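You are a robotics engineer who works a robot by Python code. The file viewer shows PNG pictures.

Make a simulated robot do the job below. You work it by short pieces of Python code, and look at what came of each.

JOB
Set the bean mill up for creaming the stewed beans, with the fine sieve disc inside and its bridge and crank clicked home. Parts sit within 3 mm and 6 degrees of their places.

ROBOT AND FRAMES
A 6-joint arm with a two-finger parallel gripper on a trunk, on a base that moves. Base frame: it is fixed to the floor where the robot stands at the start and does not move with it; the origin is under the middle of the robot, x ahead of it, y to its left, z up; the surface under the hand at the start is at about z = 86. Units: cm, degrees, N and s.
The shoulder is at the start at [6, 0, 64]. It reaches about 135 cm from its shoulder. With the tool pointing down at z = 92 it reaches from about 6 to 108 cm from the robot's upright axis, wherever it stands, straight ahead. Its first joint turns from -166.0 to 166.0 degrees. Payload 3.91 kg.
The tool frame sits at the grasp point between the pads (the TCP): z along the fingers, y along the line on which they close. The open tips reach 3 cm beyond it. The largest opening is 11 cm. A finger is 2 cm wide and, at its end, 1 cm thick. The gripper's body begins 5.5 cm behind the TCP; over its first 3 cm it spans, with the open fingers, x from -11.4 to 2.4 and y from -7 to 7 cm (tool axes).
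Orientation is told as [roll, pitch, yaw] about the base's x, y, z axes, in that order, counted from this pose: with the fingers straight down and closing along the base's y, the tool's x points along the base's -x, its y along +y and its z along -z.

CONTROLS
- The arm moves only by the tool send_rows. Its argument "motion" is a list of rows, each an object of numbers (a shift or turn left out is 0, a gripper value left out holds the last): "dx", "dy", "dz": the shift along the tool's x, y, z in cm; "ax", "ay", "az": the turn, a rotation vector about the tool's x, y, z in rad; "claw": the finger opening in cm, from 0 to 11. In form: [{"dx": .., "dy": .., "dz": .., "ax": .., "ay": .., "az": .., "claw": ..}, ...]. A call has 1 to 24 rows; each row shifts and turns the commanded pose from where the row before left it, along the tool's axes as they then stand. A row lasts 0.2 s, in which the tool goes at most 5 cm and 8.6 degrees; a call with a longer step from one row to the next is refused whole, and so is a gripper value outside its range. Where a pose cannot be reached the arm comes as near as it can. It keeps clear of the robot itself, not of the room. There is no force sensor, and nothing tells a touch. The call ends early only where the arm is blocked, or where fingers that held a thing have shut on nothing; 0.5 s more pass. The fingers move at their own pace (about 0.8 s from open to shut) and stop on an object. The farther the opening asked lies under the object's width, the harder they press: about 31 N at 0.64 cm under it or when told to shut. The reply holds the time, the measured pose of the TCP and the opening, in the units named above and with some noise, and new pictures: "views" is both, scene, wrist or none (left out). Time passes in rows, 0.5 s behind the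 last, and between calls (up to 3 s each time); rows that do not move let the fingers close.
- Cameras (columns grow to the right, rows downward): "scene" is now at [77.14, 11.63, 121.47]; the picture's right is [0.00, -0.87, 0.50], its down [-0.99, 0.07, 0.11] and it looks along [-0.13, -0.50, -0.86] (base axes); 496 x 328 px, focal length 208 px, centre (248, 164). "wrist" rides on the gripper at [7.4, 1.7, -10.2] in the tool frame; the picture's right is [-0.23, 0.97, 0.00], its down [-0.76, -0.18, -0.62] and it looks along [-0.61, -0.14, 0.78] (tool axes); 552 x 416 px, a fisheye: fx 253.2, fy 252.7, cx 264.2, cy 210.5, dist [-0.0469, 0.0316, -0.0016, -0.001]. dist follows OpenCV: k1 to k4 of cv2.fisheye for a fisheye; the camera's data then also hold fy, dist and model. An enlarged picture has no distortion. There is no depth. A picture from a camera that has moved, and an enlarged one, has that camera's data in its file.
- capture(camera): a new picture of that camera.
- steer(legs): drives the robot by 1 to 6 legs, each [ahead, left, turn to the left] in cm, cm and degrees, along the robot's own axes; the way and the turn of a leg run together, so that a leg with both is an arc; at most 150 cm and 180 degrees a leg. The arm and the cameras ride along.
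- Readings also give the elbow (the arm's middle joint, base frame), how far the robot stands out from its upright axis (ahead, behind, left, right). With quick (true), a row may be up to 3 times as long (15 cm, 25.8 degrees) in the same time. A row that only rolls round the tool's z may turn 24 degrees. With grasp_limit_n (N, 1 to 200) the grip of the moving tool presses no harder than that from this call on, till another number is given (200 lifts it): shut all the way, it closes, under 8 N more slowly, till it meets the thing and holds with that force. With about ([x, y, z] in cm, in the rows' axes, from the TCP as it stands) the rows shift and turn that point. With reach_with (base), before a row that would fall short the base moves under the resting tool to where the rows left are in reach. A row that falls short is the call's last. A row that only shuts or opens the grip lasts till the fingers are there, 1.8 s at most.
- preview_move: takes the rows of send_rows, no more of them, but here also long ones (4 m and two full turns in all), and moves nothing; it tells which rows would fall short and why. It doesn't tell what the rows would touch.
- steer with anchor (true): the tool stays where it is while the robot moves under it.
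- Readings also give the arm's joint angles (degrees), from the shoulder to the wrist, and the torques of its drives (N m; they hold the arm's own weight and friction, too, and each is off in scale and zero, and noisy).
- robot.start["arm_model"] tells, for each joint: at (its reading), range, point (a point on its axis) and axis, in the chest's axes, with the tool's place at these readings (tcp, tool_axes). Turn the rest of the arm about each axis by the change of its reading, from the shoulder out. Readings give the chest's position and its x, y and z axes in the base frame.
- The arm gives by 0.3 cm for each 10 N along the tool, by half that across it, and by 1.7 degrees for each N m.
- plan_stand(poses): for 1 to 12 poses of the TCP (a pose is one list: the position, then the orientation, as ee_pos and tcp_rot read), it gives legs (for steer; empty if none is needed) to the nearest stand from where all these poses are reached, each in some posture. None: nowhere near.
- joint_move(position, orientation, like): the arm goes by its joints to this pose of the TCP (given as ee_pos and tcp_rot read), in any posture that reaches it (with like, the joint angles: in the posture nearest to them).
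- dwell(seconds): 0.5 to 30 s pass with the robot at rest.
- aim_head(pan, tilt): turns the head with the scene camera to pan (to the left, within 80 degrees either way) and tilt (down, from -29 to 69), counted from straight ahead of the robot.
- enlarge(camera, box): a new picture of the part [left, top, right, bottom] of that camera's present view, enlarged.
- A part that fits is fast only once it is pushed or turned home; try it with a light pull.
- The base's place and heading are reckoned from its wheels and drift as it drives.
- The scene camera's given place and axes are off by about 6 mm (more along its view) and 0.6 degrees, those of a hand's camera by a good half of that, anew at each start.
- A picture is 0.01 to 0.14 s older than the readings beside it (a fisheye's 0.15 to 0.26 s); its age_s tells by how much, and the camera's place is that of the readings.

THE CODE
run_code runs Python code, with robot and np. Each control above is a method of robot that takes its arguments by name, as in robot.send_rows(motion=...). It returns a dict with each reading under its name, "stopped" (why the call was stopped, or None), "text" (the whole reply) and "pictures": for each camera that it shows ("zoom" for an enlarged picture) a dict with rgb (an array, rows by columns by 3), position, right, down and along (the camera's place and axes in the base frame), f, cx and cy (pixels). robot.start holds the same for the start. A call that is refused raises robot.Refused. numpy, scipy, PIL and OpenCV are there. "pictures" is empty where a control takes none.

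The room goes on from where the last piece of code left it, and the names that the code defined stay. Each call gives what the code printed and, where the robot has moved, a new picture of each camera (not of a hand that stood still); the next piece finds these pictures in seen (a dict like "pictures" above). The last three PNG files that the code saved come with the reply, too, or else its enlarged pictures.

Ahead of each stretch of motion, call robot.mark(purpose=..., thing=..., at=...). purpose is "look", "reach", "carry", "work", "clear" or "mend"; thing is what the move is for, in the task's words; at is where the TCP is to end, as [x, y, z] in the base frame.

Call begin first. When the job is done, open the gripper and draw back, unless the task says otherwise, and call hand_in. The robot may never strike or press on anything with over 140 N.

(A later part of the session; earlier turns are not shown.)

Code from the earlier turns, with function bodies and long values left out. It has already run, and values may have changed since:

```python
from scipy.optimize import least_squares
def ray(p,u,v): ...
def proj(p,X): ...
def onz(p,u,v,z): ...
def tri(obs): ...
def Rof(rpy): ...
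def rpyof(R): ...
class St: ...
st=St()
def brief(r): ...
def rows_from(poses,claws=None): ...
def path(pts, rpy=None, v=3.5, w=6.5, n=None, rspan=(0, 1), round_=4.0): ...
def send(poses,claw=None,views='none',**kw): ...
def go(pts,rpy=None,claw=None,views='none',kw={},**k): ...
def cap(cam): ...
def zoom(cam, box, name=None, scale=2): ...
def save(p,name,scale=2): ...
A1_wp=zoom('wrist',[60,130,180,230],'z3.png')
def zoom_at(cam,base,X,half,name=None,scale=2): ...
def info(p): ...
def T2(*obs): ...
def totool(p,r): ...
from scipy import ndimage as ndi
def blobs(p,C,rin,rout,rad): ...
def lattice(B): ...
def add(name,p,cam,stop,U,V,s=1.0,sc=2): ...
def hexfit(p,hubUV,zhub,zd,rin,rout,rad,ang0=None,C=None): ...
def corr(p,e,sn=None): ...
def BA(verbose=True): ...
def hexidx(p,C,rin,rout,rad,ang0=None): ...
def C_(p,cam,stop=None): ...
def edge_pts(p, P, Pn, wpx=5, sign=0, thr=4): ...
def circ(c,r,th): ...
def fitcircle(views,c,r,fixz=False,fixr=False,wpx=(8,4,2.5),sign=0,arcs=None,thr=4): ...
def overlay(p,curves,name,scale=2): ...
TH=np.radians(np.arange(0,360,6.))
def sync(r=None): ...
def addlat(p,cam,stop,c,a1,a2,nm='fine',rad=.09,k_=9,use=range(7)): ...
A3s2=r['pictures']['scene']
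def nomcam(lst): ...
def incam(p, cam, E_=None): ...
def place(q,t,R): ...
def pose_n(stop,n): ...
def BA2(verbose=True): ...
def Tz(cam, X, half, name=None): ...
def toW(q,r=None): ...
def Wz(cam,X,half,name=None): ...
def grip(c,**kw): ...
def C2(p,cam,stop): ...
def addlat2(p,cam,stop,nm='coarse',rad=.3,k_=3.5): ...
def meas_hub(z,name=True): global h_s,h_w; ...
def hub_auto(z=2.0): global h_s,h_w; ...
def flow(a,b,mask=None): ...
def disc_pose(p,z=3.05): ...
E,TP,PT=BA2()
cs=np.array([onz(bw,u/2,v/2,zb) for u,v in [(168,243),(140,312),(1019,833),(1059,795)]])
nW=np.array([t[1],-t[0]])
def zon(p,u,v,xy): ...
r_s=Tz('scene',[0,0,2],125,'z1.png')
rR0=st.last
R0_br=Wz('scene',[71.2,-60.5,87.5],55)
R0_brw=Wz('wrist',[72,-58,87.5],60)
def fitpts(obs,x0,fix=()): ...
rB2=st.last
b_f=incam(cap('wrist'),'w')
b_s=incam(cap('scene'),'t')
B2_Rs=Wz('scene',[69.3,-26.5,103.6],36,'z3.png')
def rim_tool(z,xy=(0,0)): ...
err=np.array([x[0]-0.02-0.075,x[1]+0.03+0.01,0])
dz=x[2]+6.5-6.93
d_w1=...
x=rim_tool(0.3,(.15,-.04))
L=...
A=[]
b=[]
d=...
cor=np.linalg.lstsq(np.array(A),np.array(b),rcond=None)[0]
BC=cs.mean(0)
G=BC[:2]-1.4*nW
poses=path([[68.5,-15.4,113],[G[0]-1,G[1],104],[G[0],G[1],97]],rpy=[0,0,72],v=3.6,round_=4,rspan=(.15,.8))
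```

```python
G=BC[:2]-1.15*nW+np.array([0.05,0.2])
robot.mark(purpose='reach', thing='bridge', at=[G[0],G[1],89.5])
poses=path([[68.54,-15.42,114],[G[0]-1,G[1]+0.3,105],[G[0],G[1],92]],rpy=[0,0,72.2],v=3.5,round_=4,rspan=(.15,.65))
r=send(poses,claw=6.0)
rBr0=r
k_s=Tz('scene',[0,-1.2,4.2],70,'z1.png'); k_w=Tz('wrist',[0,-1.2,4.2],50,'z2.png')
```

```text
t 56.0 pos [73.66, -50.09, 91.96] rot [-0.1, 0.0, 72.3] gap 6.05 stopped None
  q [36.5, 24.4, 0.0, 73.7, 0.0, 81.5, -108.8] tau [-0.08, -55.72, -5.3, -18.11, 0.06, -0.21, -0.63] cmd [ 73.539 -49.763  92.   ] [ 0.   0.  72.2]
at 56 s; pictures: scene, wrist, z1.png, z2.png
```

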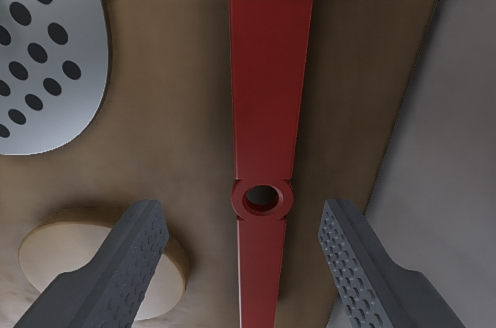

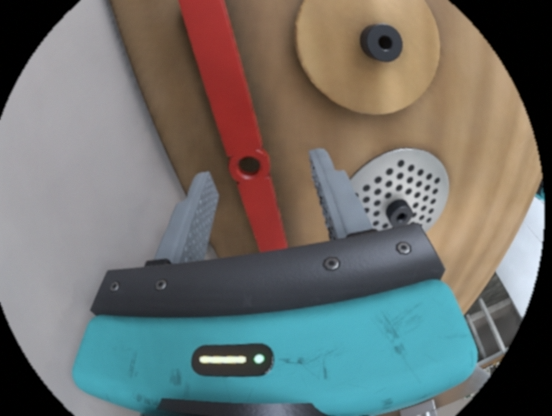

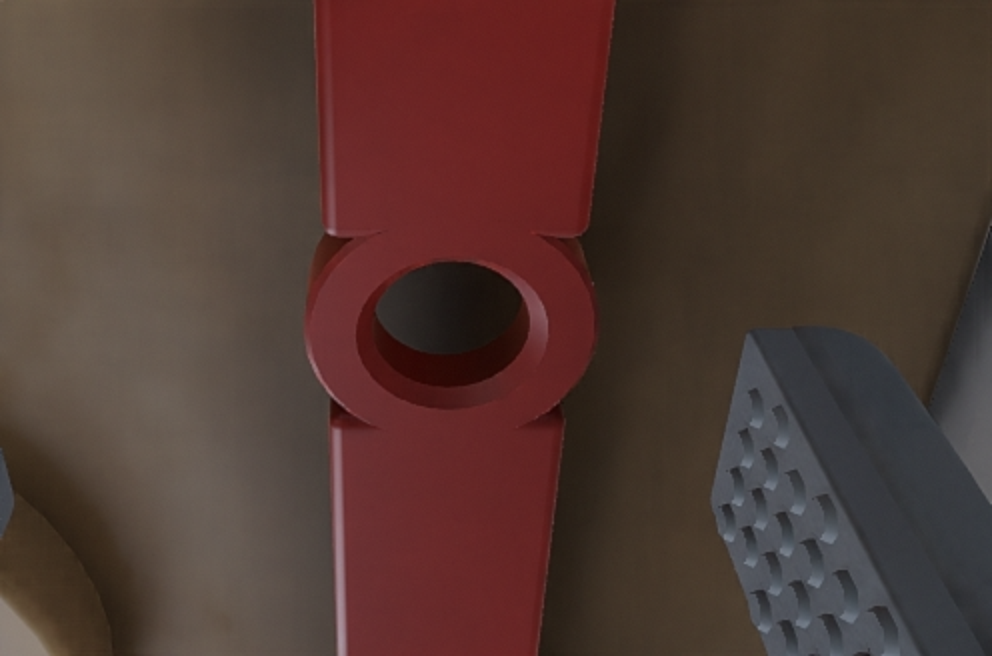

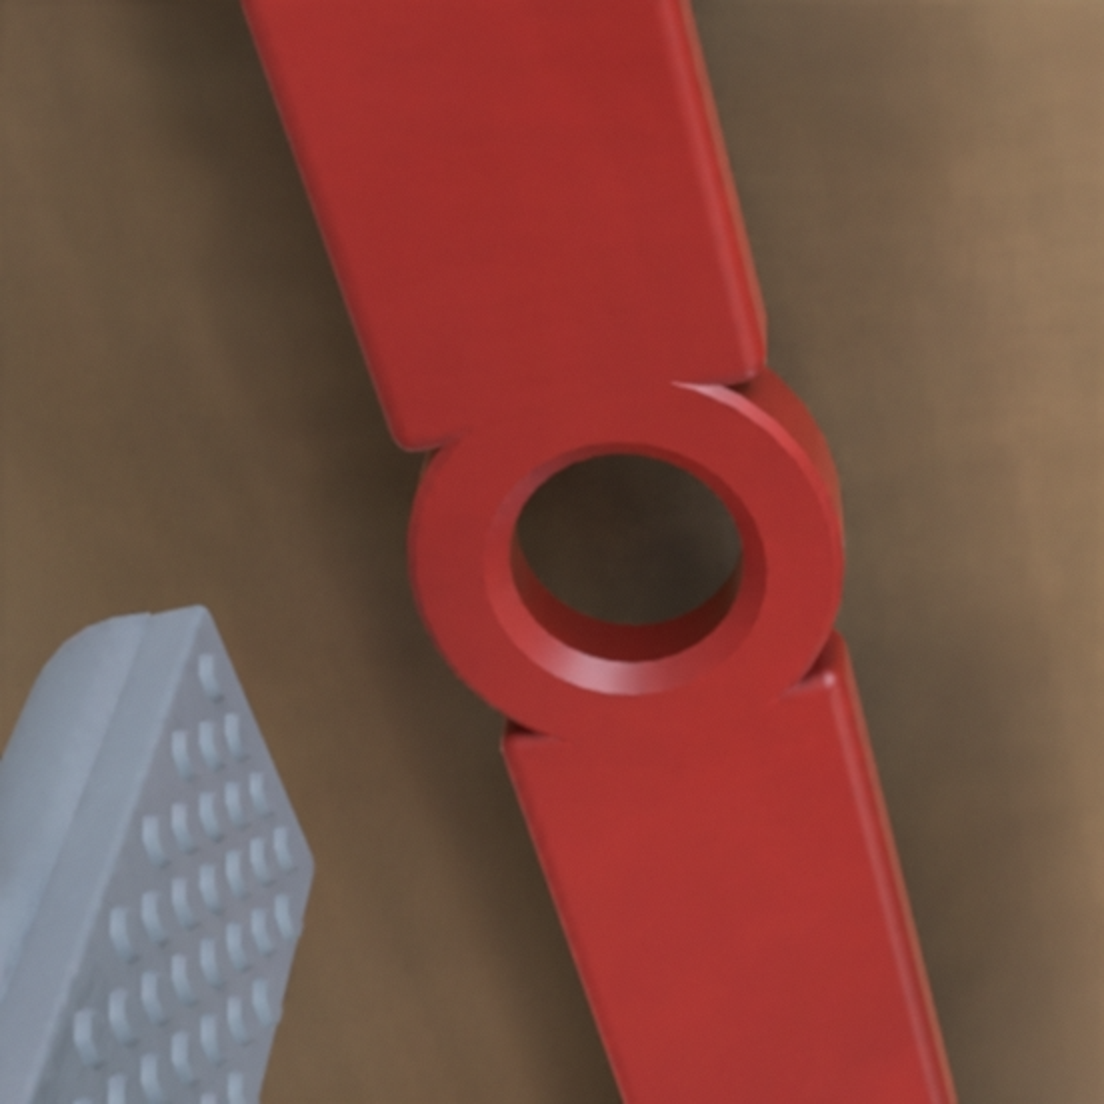

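```python
bh=fitpts([(k_s,[(357,332),(380,383),(450,408),(520,383),(548,330),(530,290)]),(k_w,[(484,570),(525,478),(625,441),(728,482),(766,570),(725,658),(625,695),(525,660)])],[0,-.8,4.2,.9])
print('boss r',[np.linalg.norm(onz(p,u/2,v/2,bh[2]+.08)[:2]-bh[:2]) for p,u,v in [(k_s,304,325),(k_s,599,318),(k_w,408,560),(k_w,845,560)]])
print('bore',fitpts([(k_w,[(515,530),(550,478),(630,453),(705,482),(743,545),(625,662),(540,625),(712,625)])],[bh[0],bh[1],bh[2]+.2,.8],fix=(0,)))
print('bore bottom',fitpts([(k_w,[(530,570),(575,613),(635,626),(700,605),(735,570)])],[bh[0],bh[1],bh[2]+.8,.8],fix=(0,)))
for p,u,v in [(k_s,315,0),(k_s,337,655),(k_s,616,0),(k_s,540,655),(k_w,243,0),(k_w,624,1103)]: print(onz(p,u/2,v/2,bh[2]+.05))
p=toW(R0_brw,rR0); c=onz(p,301/2,286/2,87.8); print(c,zon(p,324,250,c[:2]),zon(p,361,201,c[:2]),'foot thickness',np.linalg.norm(onz(p,402/2,230/2,86.0)-onz(p,361/2,201/2,86.0)))
```

```text
fit [ 0.026 -0.818  4.127  0.899] rms 0.021
boss r [np.float64(1.4257798333882694), np.float64(1.3805432656331529), np.float64(1.407202465581152), np.float64(1.3878400279200485)]
fit [ 0.026 -0.832  4.297  0.746] rms 0.012
bore [ 0.026 -0.832  4.297  0.746]
fit [ 0.026 -0.836  4.775  0.759] rms 0.007
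bore bottom [ 0.026 -0.836  4.775  0.759]
[-3.281  0.38   4.177]
[4.805 0.418 4.177]
[-3.271 -1.998  4.177]
[ 4.821 -1.988  4.177]
[ 3.924 -1.97   4.177]
[-4.302 -2.023  4.177]
[ 69.665 -61.87   87.8  ] (np.float64(87.07), np.float64(0.04)) (np.float64(85.95), np.float64(0.04)) foot thickness 0.506946171106204
at 56 s; pictures: none, as the robot has not moved
```

```python
tg=st.p+st.R@np.array([0.03,0,2.5])
poses=path([tg],n=4)+[(tg,st.R)]*7
r=send(poses,claw=[5.4,5.4,5.4,5.4,4.6,3.9,3.2,2.7,0,0,0])
k_s=Tz('scene',[0,0,1.7],110,'z1.png'); k_w=Tz('wrist',[0,0,1.7],50,'z2.png'); k_w2=Tz('wrist',[8,0,1.7],60,'z3.png')
```

```text
t 59.5 pos [73.58, -50.14, 89.56] rot [0.3, -0.1, 72.3] gap 2.69 stopped None
  q [36.6, 24.7, 0.0, 75.8, 0.1, 79.4, -108.8] tau [-0.44, -55.96, -4.74, -17.66, -0.05, -0.28, -0.58] cmd [ 73.53  -49.791  89.5  ] [ 0.   0.  72.2]
at 60 s; pictures: scene, wrist, z1.png, z2.png, z3.png
```

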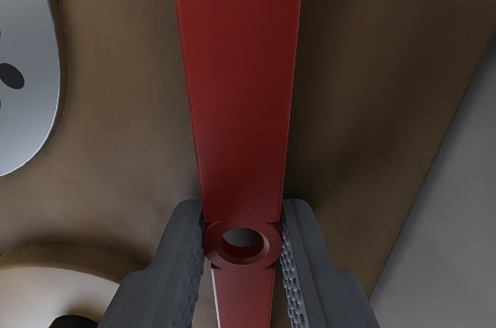

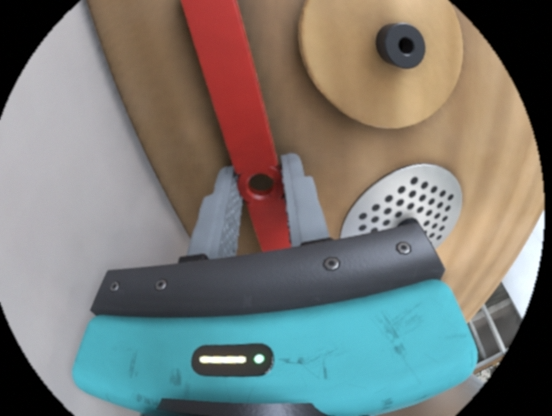

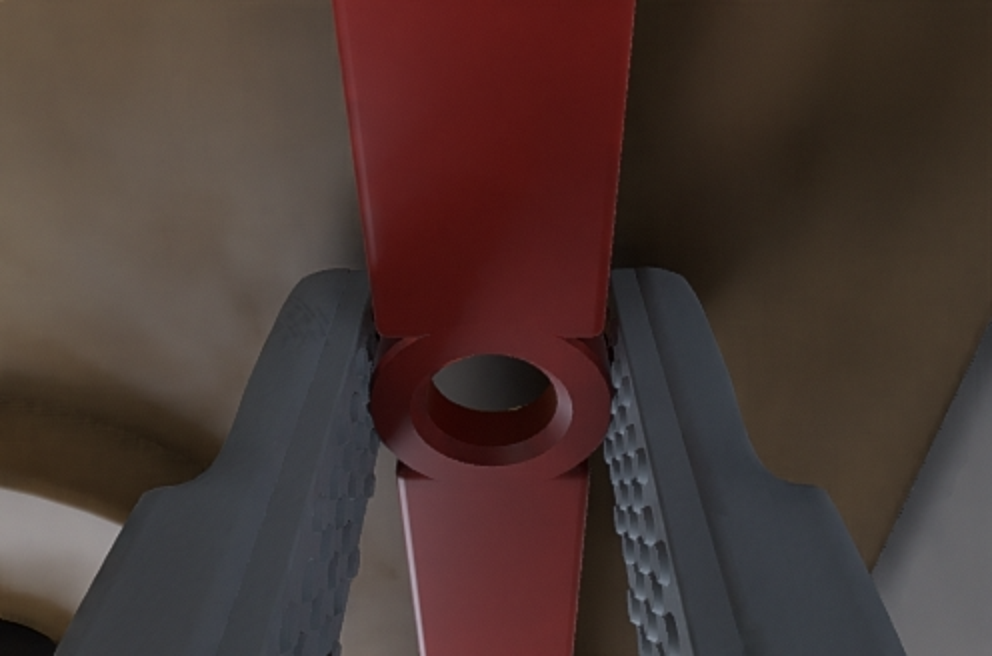

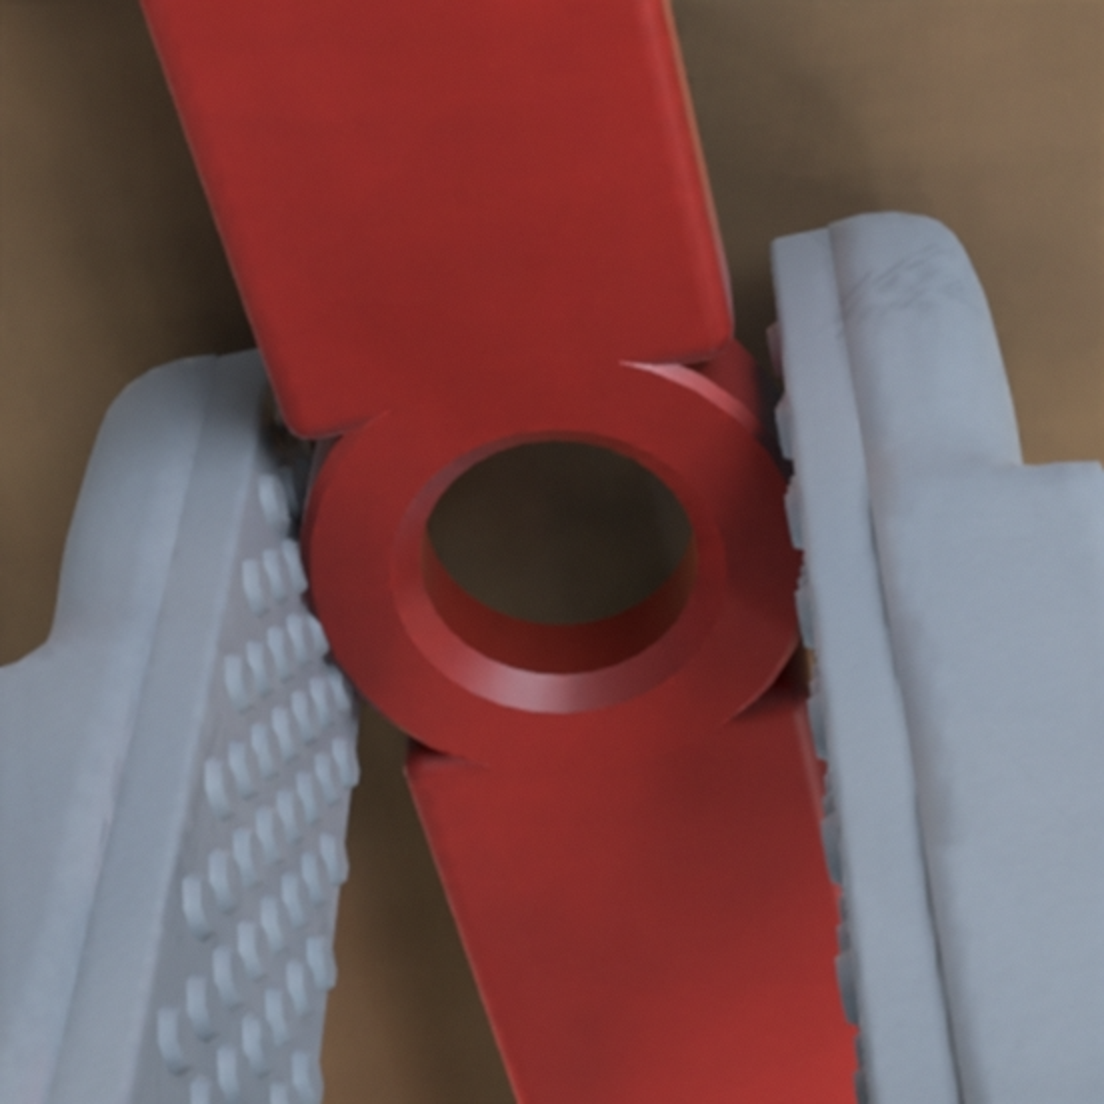

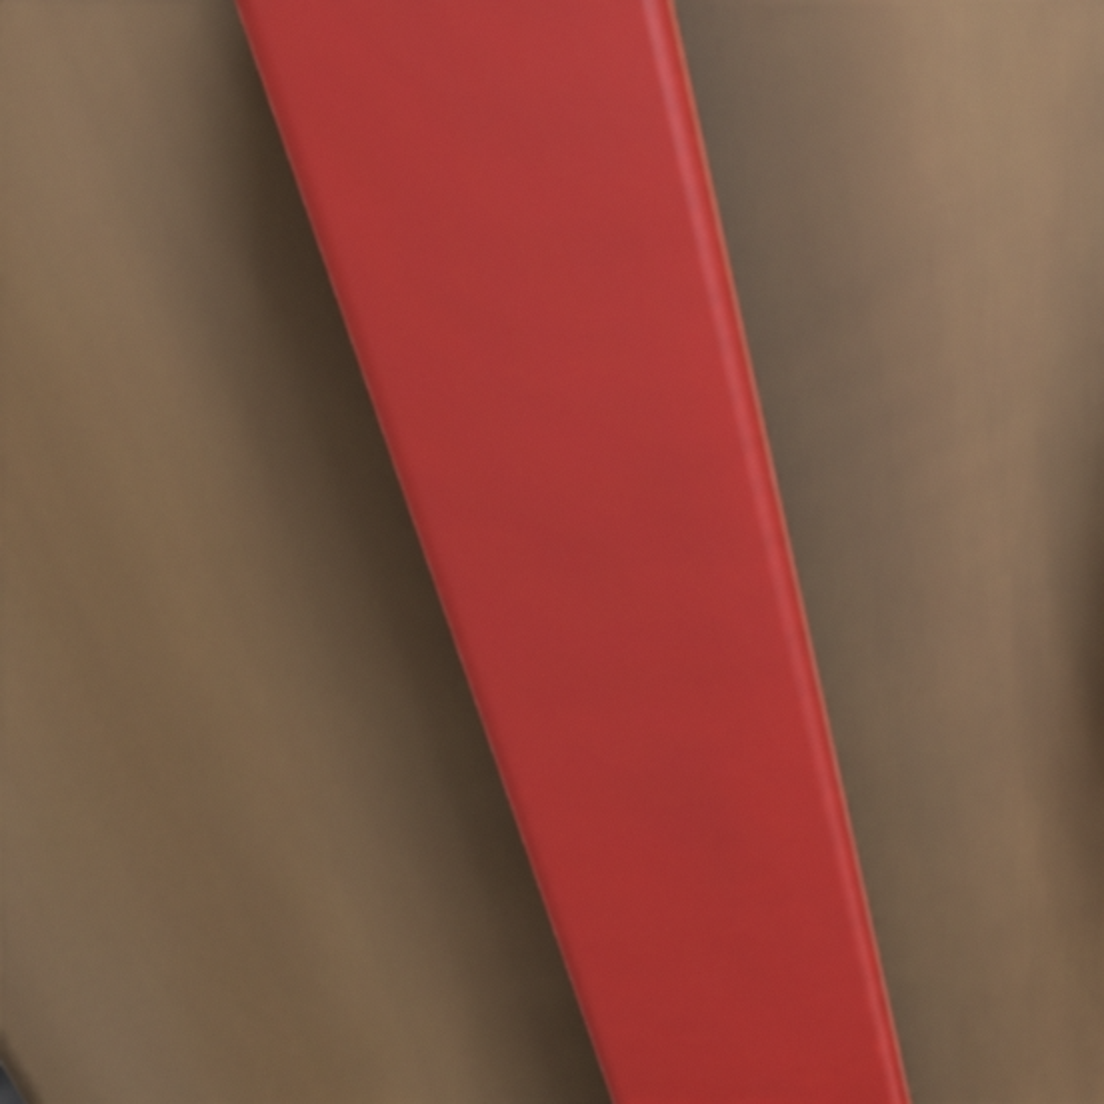

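```python
def red_edges(p,step=6):
    a=ndi.gaussian_filter(p['rgb'].astype(float),(.7,.7,0)); m=(a[...,0]-a[...,1])/(a[...,0]+a[...,1]+10); out=[]
    for v in range(3,m.shape[0]-3,step):
        row=m[v]; idx=np.nonzero(row>0.27)[0]
        if len(idx)<15: continue
        for i,sg in ((idx[0],-1),(idx[-1],1)):
            if 3<i<len(row)-4:
                t=(row[i]-.27)/(row[i]-row[i+sg]); out.append((i+.5+sg*t,v+.5))
    return out
def bridge_fit(views,z0=1.63,fixpitch=False):
    P=[]
    for p in views:
        for u,v in red_edges(p):
            X=onz(p,u,v,z0)
            if 1.6<abs(X[0])<12 and abs(X[1])<2.2:
                o,d=ray(p,u,v); sg=np.sign(X[1]); P.append(np.r_[o,d,sg,0.75 if sg*o[1]>1.5 else 0.06])
    P=np.array(P)
    def f(x):
        s=(z0+P[:,7]+x[2]*P[:,0]-P[:,2])/(P[:,5]-x[2]*P[:,3]); X=P[:,:3]+s[:,None]*P[:,3:6]
        return np.r_[X[:,1]-x[0]-x[1]*X[:,0]-P[:,6]*x[3],x[2]*(100 if fixpitch else 0)]
    s=least_squares(f,[0,0,0,1.2],loss='soft_l1',f_scale=.05); s=least_squares(f,s.x,loss='cauchy',f_scale=.015); x=s.x
    print('bridge y0 %.3f yaw(tool) %.2f pitch %.2f halfw %.3f n %d mad %.4f'%(x[0],np.degrees(x[1]),np.degrees(x[2]),x[3],len(P),np.median(abs(s.fun)))); return x
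k_s0=incam(cap('scene'),'t')
bx=bridge_fit([k_s0,k_s,k_w,k_w2])
bh=fitpts([(k_s,[(411,405),(432,445),(492,465),(552,445),(572,405)]),(k_w,[(392,570),(440,470),(558,430),(675,472),(724,565),(558,714),(440,675)])],[0,0,1.6,.9])
# a turn of +a about the tool's z is a turn of -a about the base's z
yawT=95.87+np.degrees(bx[1]); print(yawT)
robot.mark(purpose='carry', thing='bridge', at=[68.45,-15.45,105.7])
r=go([[73.2,-49.7,95],[70.5,-44,111.5],[68.47,-15.45,111.3],[68.47,-15.45,109.2]],rpy=[0,0,yawT],v=2.6,round_=4,rspan=(.3,.88),claw=0)
rB3=r
m_s0=incam(cap('scene'),'t'); m_s=Tz('scene',[0,0,2.5],80,'z1.png'); m_w=Tz('wrist',[0,0,2.5],50,'z2.png'); m_w2=Tz('wrist',[8,0,1.7],60,'z3.png')
bx=bridge_fit([m_s0,m_s,m_w,m_w2])
```

```text
bridge y0 0.010 yaw(tool) -0.01 pitch 0.28 halfw 1.192 n 444 mad 0.0039
fit [-0.04   0.014  1.611  0.905] rms 0.019
95.85576987360697
t 64.5 pos [68.33, -15.69, 109.26] rot [0.2, -0.3, 95.6] gap 2.69 stopped None
  q [14.1, 4.7, 0.0, 82.4, 0.2, 92.9, -109.8] tau [0.31, -34.86, -4.72, -18.21, 0.0, -0.29, -0.54] cmd [ 68.47 -15.45 109.2 ] [ 0.     0.    95.856]
bridge y0 0.007 yaw(tool) 0.14 pitch -0.46 halfw 1.176 n 430 mad 0.0060
at 65 s; pictures: scene, wrist, z1.png, z2.png, z3.png
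```

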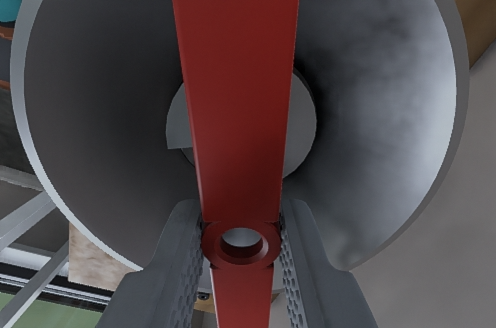

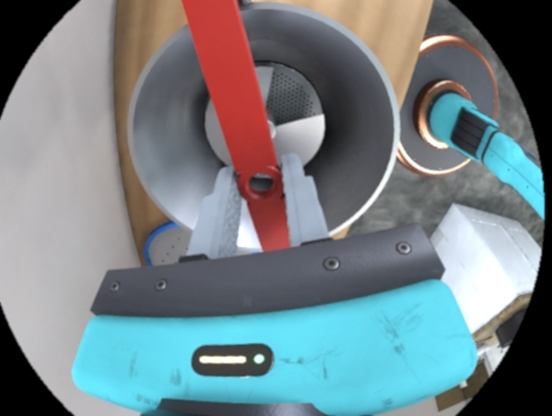

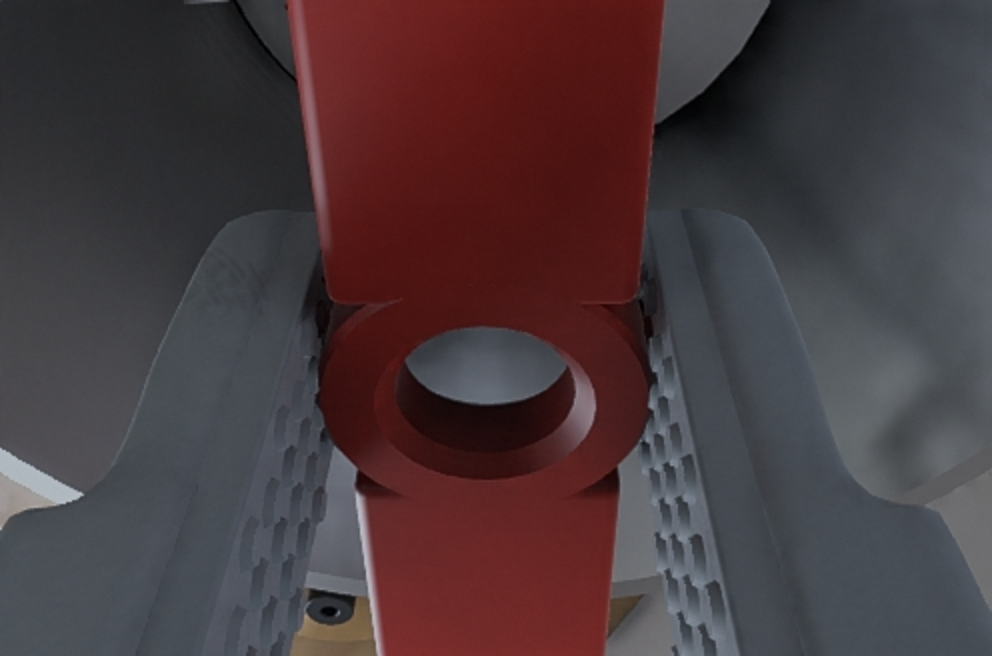

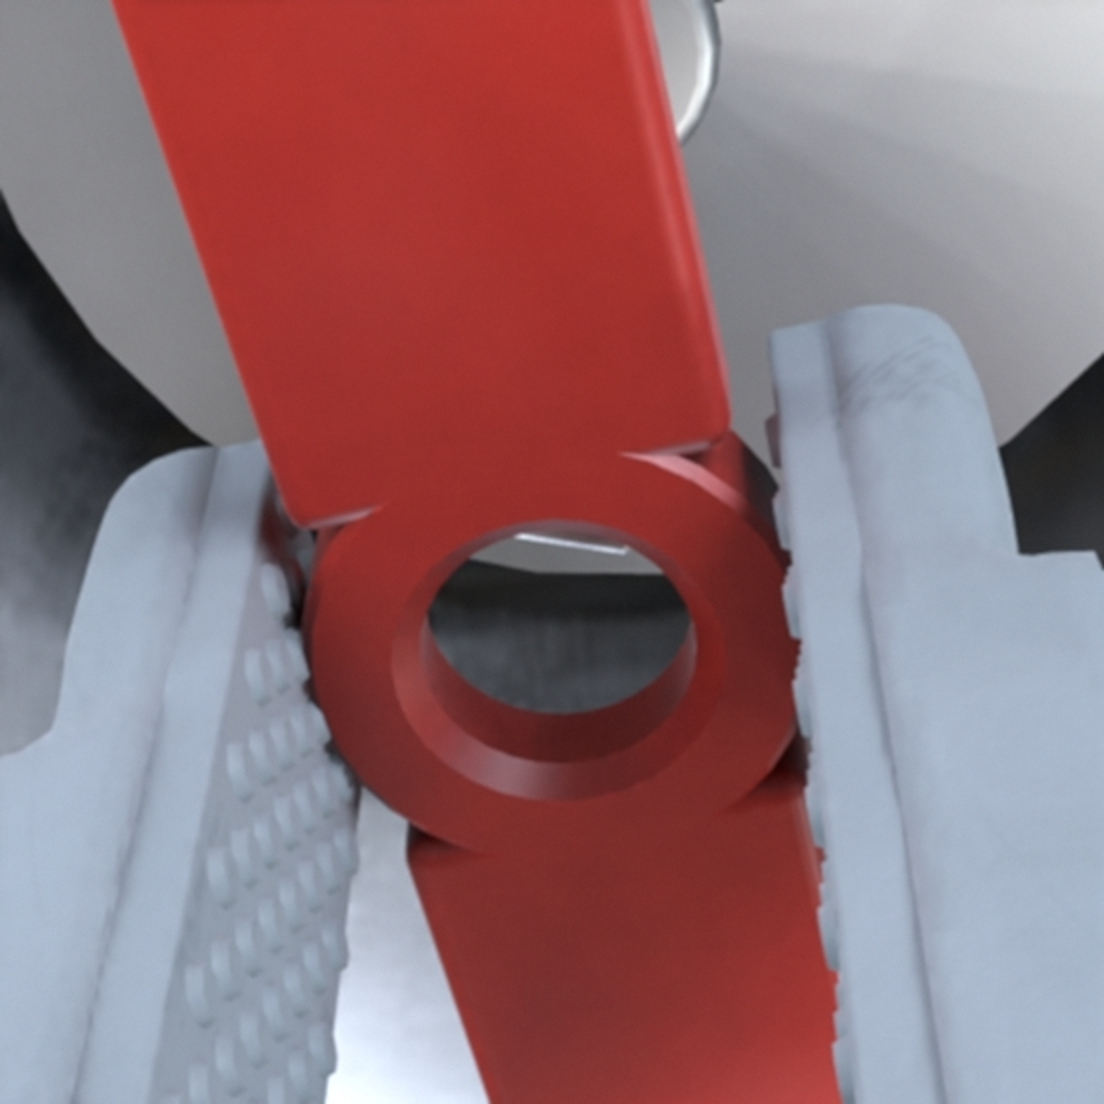

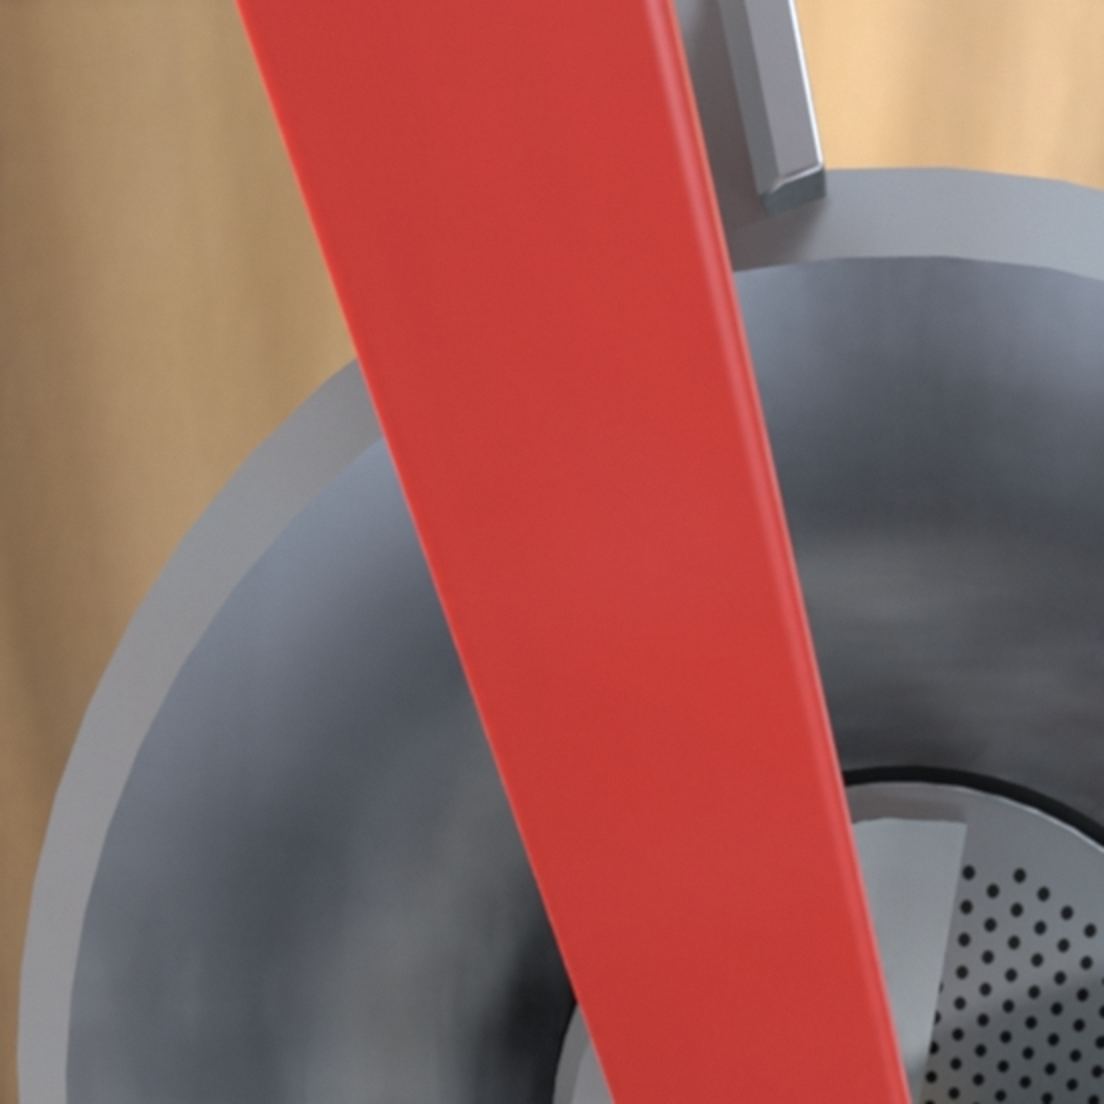

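```python
def rim_tool2(z,xy=(0,0),w=(6,3,2)):
    global b_f,b_s
    b_f=incam(cap('wrist'),'w'); b_s=incam(cap('scene'),'t')
    a=np.r_[np.arange(20,110,2),np.arange(-120,-35,2)]; a2=np.r_[np.arange(35,140,2),np.arange(-140,-34,2)]
    return fitcircle([b_f,b_s],[xy[0],xy[1],z],10.219,wpx=w,fixr=True,arcs=[a,a2])
x=rim_tool2(6.0)
overlay(b_s,[circ(x[:3],x[3],TH)],'z1.png'); overlay(m_w2,[circ(x[:3],x[3],TH)],'z2.png')
post=onz(m_w2,823/2,166/2,x[2]-0.86); print('post',post,post[:2]-x[:2],np.degrees(np.arctan2(post[1]-x[1],post[0]-x[0])))
cL=np.mean([PT[k] for k in ('Lfi','Lni')],0); cR=np.mean([PT[k] for k in ('Rfi','Rni')],0); mc=(cL+cR)/2; ax=(cR-cL)/np.linalg.norm(cR-cL)
v=PT['Rni']-mc; print('model post',mc,v@ax,np.cross(ax,v)[2],np.degrees(np.arctan2(-np.cross(ax,v)[2],v@ax)),'axis',np.degrees(np.arctan2(-ax[1],-ax[0])))
print('shaft edge',onz(m_w,515/2,538/2,x[2]-2.58),onz(m_w,628/2,555/2,x[2]-2.58))
a=np.radians(95.6-73.3); print('expected far corners',[x[:2]+np.array([[np.cos(a),-np.sin(a)],[np.sin(a),np.cos(a)]])@np.array(c) for c in ([-.44,-.44],[-.44,.44])])
```

```text
circle [-0.026  0.169  6.117 10.219] n [84, 90] mad 0.0373
post [10.427  1.914  5.257] [10.452  1.745] 9.477606047264512
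model post [ 68.228 -15.507 104.107] 10.417454418347708 -1.7832167656428903 9.713512276419042 axis 95.86139661920161
shaft edge [-0.279 -0.35   3.537] [-0.551  0.295  3.537]
expected far corners [array([-0.266, -0.405]), array([-0.6  ,  0.409])]
at 65 s; pictures: z1.png, z2.png
```

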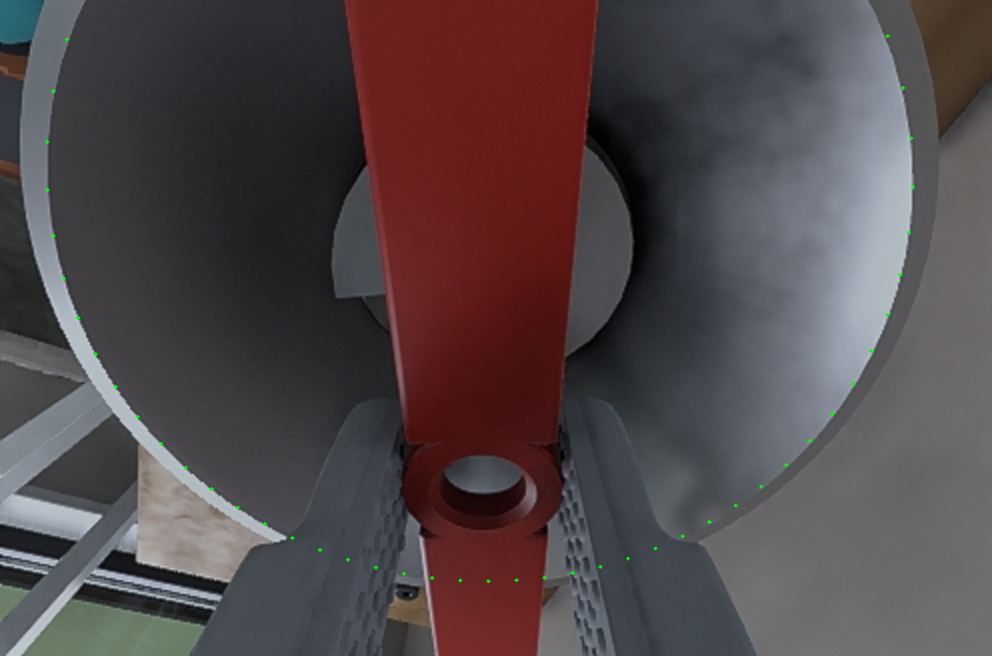

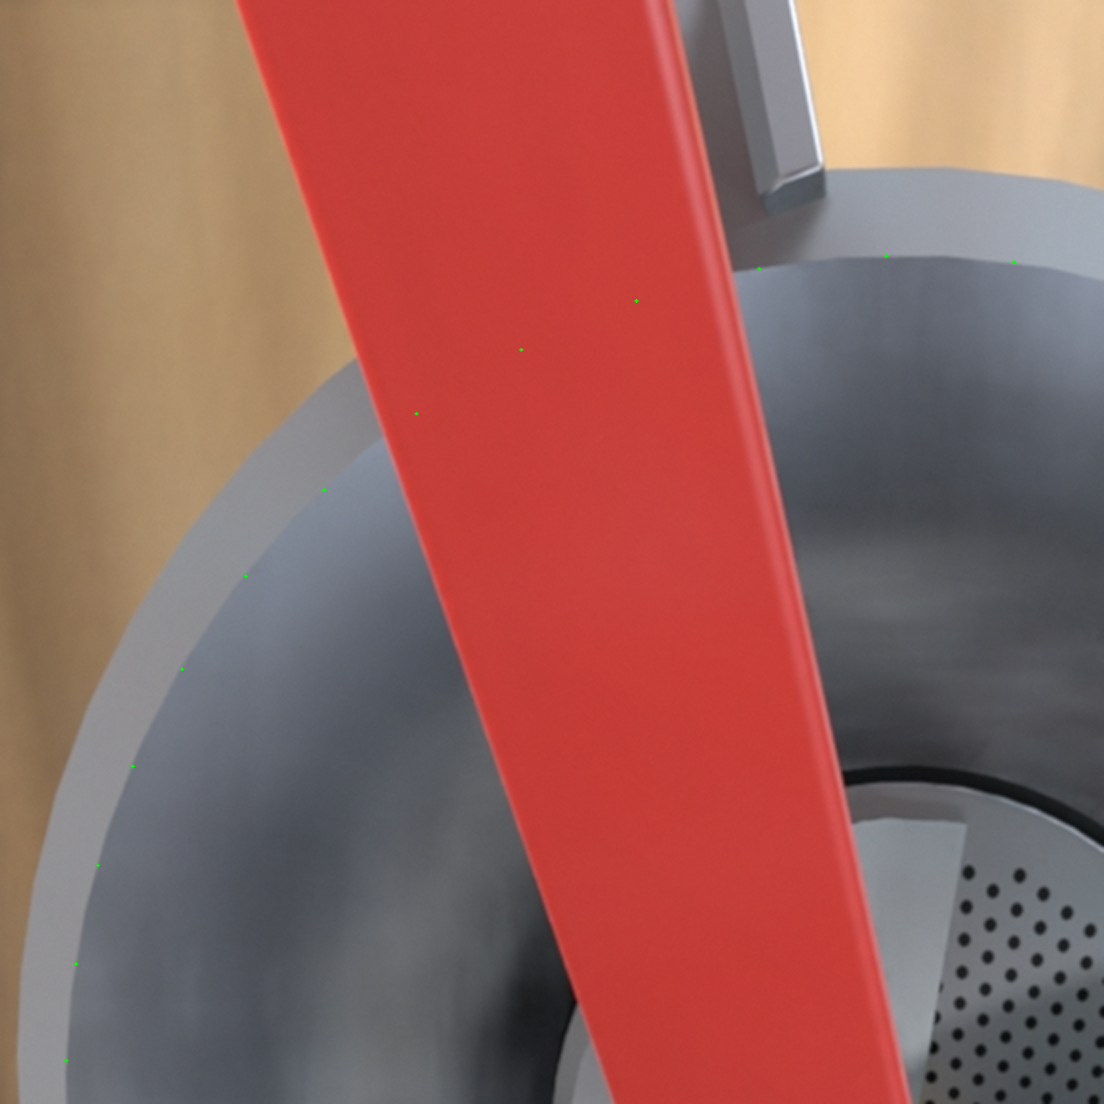

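```python
d=st.R@np.array([0.01,0.15,0])
r=go([st.p+d+[0,0,-.5],st.p+d+[0,0,-2.3]],rpy=[0,0,yawT+0.27],n=6,round_=.2,rspan=(0,.4))
x=rim_tool2(3.8)
m_s=Tz('scene',[0,0,1.5],80,'z1.png'); m_w=Tz('wrist',[0,0,1.5],50,'z2.png'); m_w2=Tz('wrist',[8,0,1.7],60,'z3.png')
bx=bridge_fit([b_s,m_s,m_w,m_w2],fixpitch=True)
```

```text
t 66.0 pos [68.31, -15.52, 106.93] rot [-0.2, 0.2, 96.2] gap 2.69 stopped None
  q [14.0, 4.1, 0.0, 85.7, -0.1, 89.8, -110.2] tau [-0.91, -34.62, -4.68, -18.09, -0.07, -0.18, -0.51] cmd [ 68.322 -15.475 106.9  ] [ 0.     0.    96.126]
circle [-0.004 -0.021  3.753 10.219] n [81, 44] mad 0.0168
bridge y0 0.009 yaw(tool) 0.06 pitch -0.00 halfw 1.181 n 430 mad 0.0092
at 66 s; pictures: scene, wrist, z1.png, z2.png, z3.png
```

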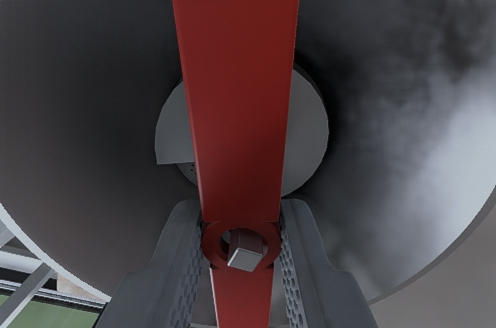

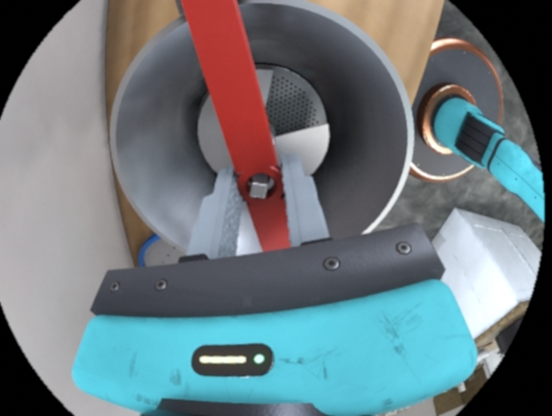

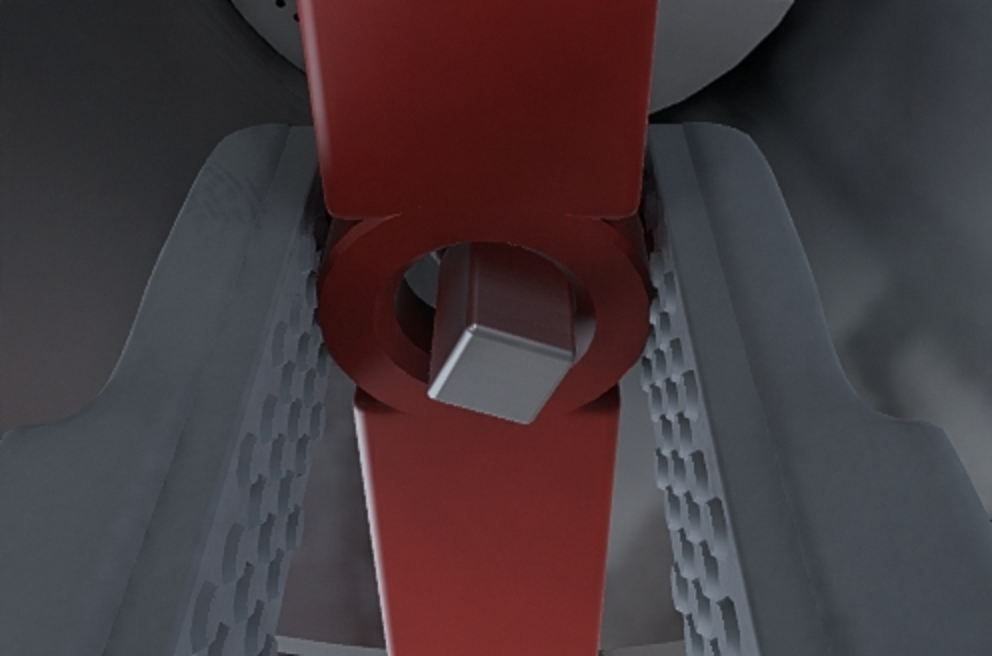

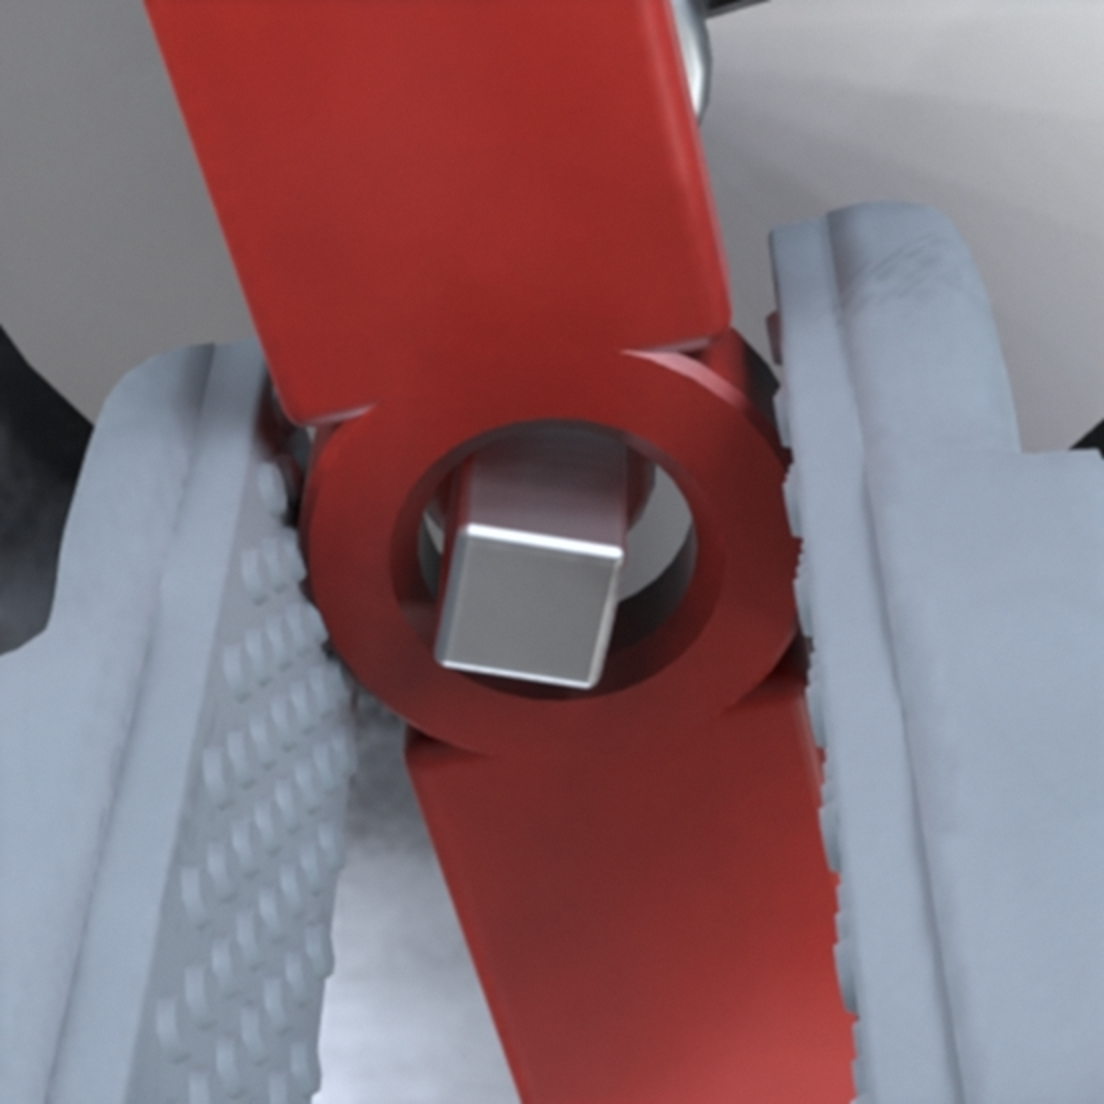

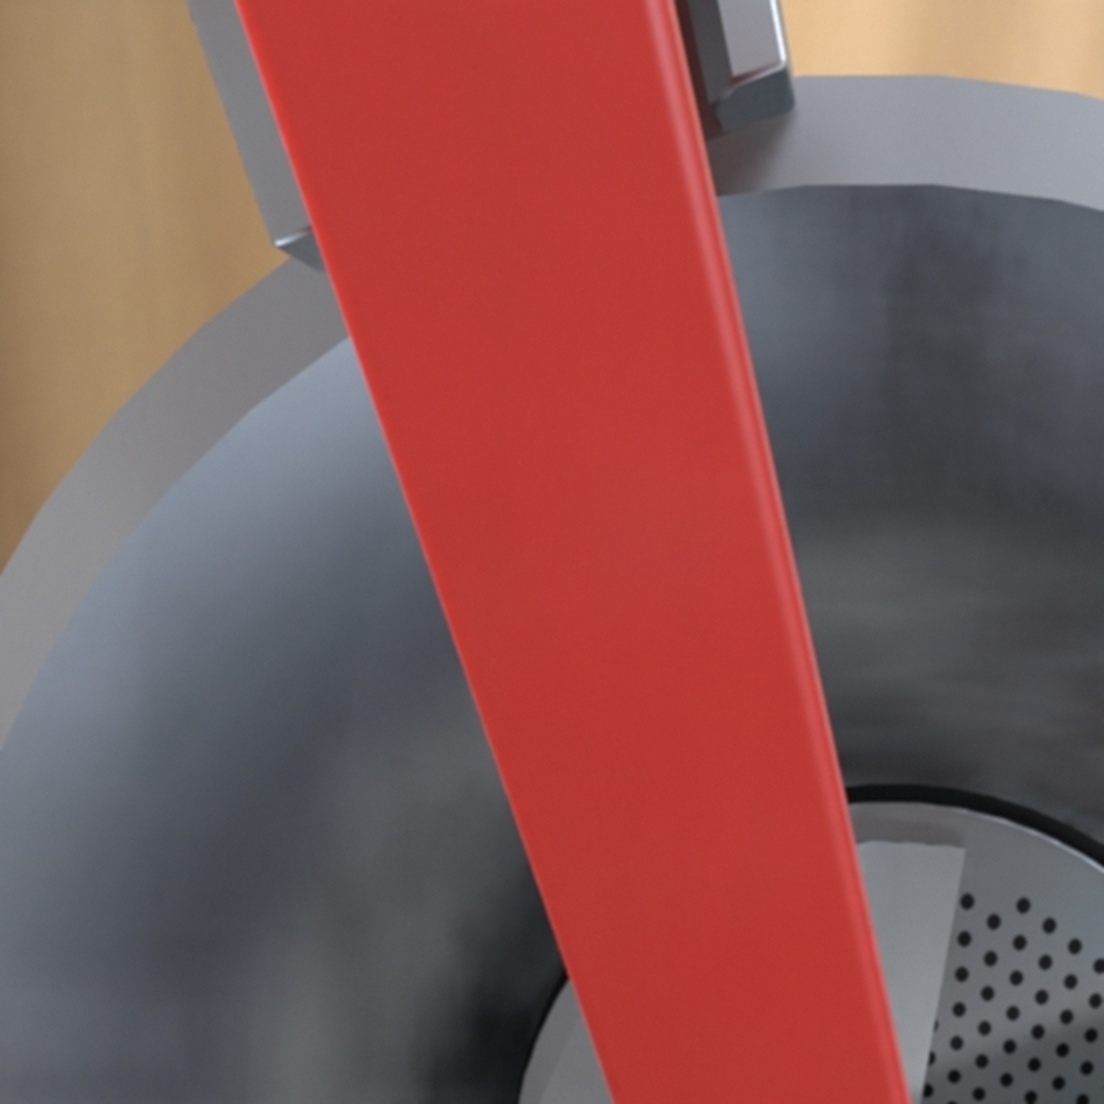

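```python
def posts(p,a,b):
    f=lambda z: np.linalg.norm(onz(p,a[0]/2,a[1]/2,z[0])-onz(p,b[0]/2,b[1]/2,z[0]))-3.57
    z=least_squares(f,[2.]).x[0]; A=onz(p,a[0]/2,a[1]/2,z); B=onz(p,b[0]/2,b[1]/2,z); print('posts',A,B,'mid',(A+B)/2); return (A+B)/2
pm=posts(m_w2,(787,62),(274,245))
sh=tri([(m_s,502/2,378/2),(m_w,531/2,611/2)]); print('shaft',sh)
d=st.R@np.array([0.03,-0.06,0]); dyaw=-np.degrees((pm[1]+0.06-0.015)/10.4); print(dyaw)
r=go([st.p+d+[0,0,-.2],st.p+d+[0,0,-1.4]],rpy=[0,0,rpyof(st.R)[2]+dyaw],n=7,round_=.08,rspan=(0,.3))
x=rim_tool2(2.45)
m_s=Tz('scene',[0,0,1.5],80,'z1.png'); m_w=Tz('wrist',[0,0,1.5],50,'z2.png'); m_w2=Tz('wrist',[8,0,1.7],60,'z3.png')
bx=bridge_fit([b_s,m_s,m_w,m_w2])
```

```text
posts [10.48   1.815  2.862] [10.487 -1.755  2.862] mid [10.483  0.03   2.862]
shaft (array([ 0.033, -0.093,  1.129]), [0.03, 0.03])
-0.4149149076183785
t 67.8 pos [68.25, -15.61, 105.64] rot [0.0, 0.0, 95.7] gap 2.69 stopped None
  q [14.1, 4.2, 0.0, 86.8, 0.1, 88.8, -109.8] tau [-2.0, -33.81, -4.98, -16.94, -0.11, -0.23, -0.45] cmd [ 68.385 -15.499 105.5  ] [ 0.     0.    95.711]
circle [-0.023  0.018  2.549 10.219] n [83, 35] mad 0.0111
bridge y0 0.005 yaw(tool) 0.15 pitch -0.53 halfw 1.177 n 430 mad 0.0088
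at 68 s; pictures: scene, wrist, z1.png, z2.png, z3.png
```

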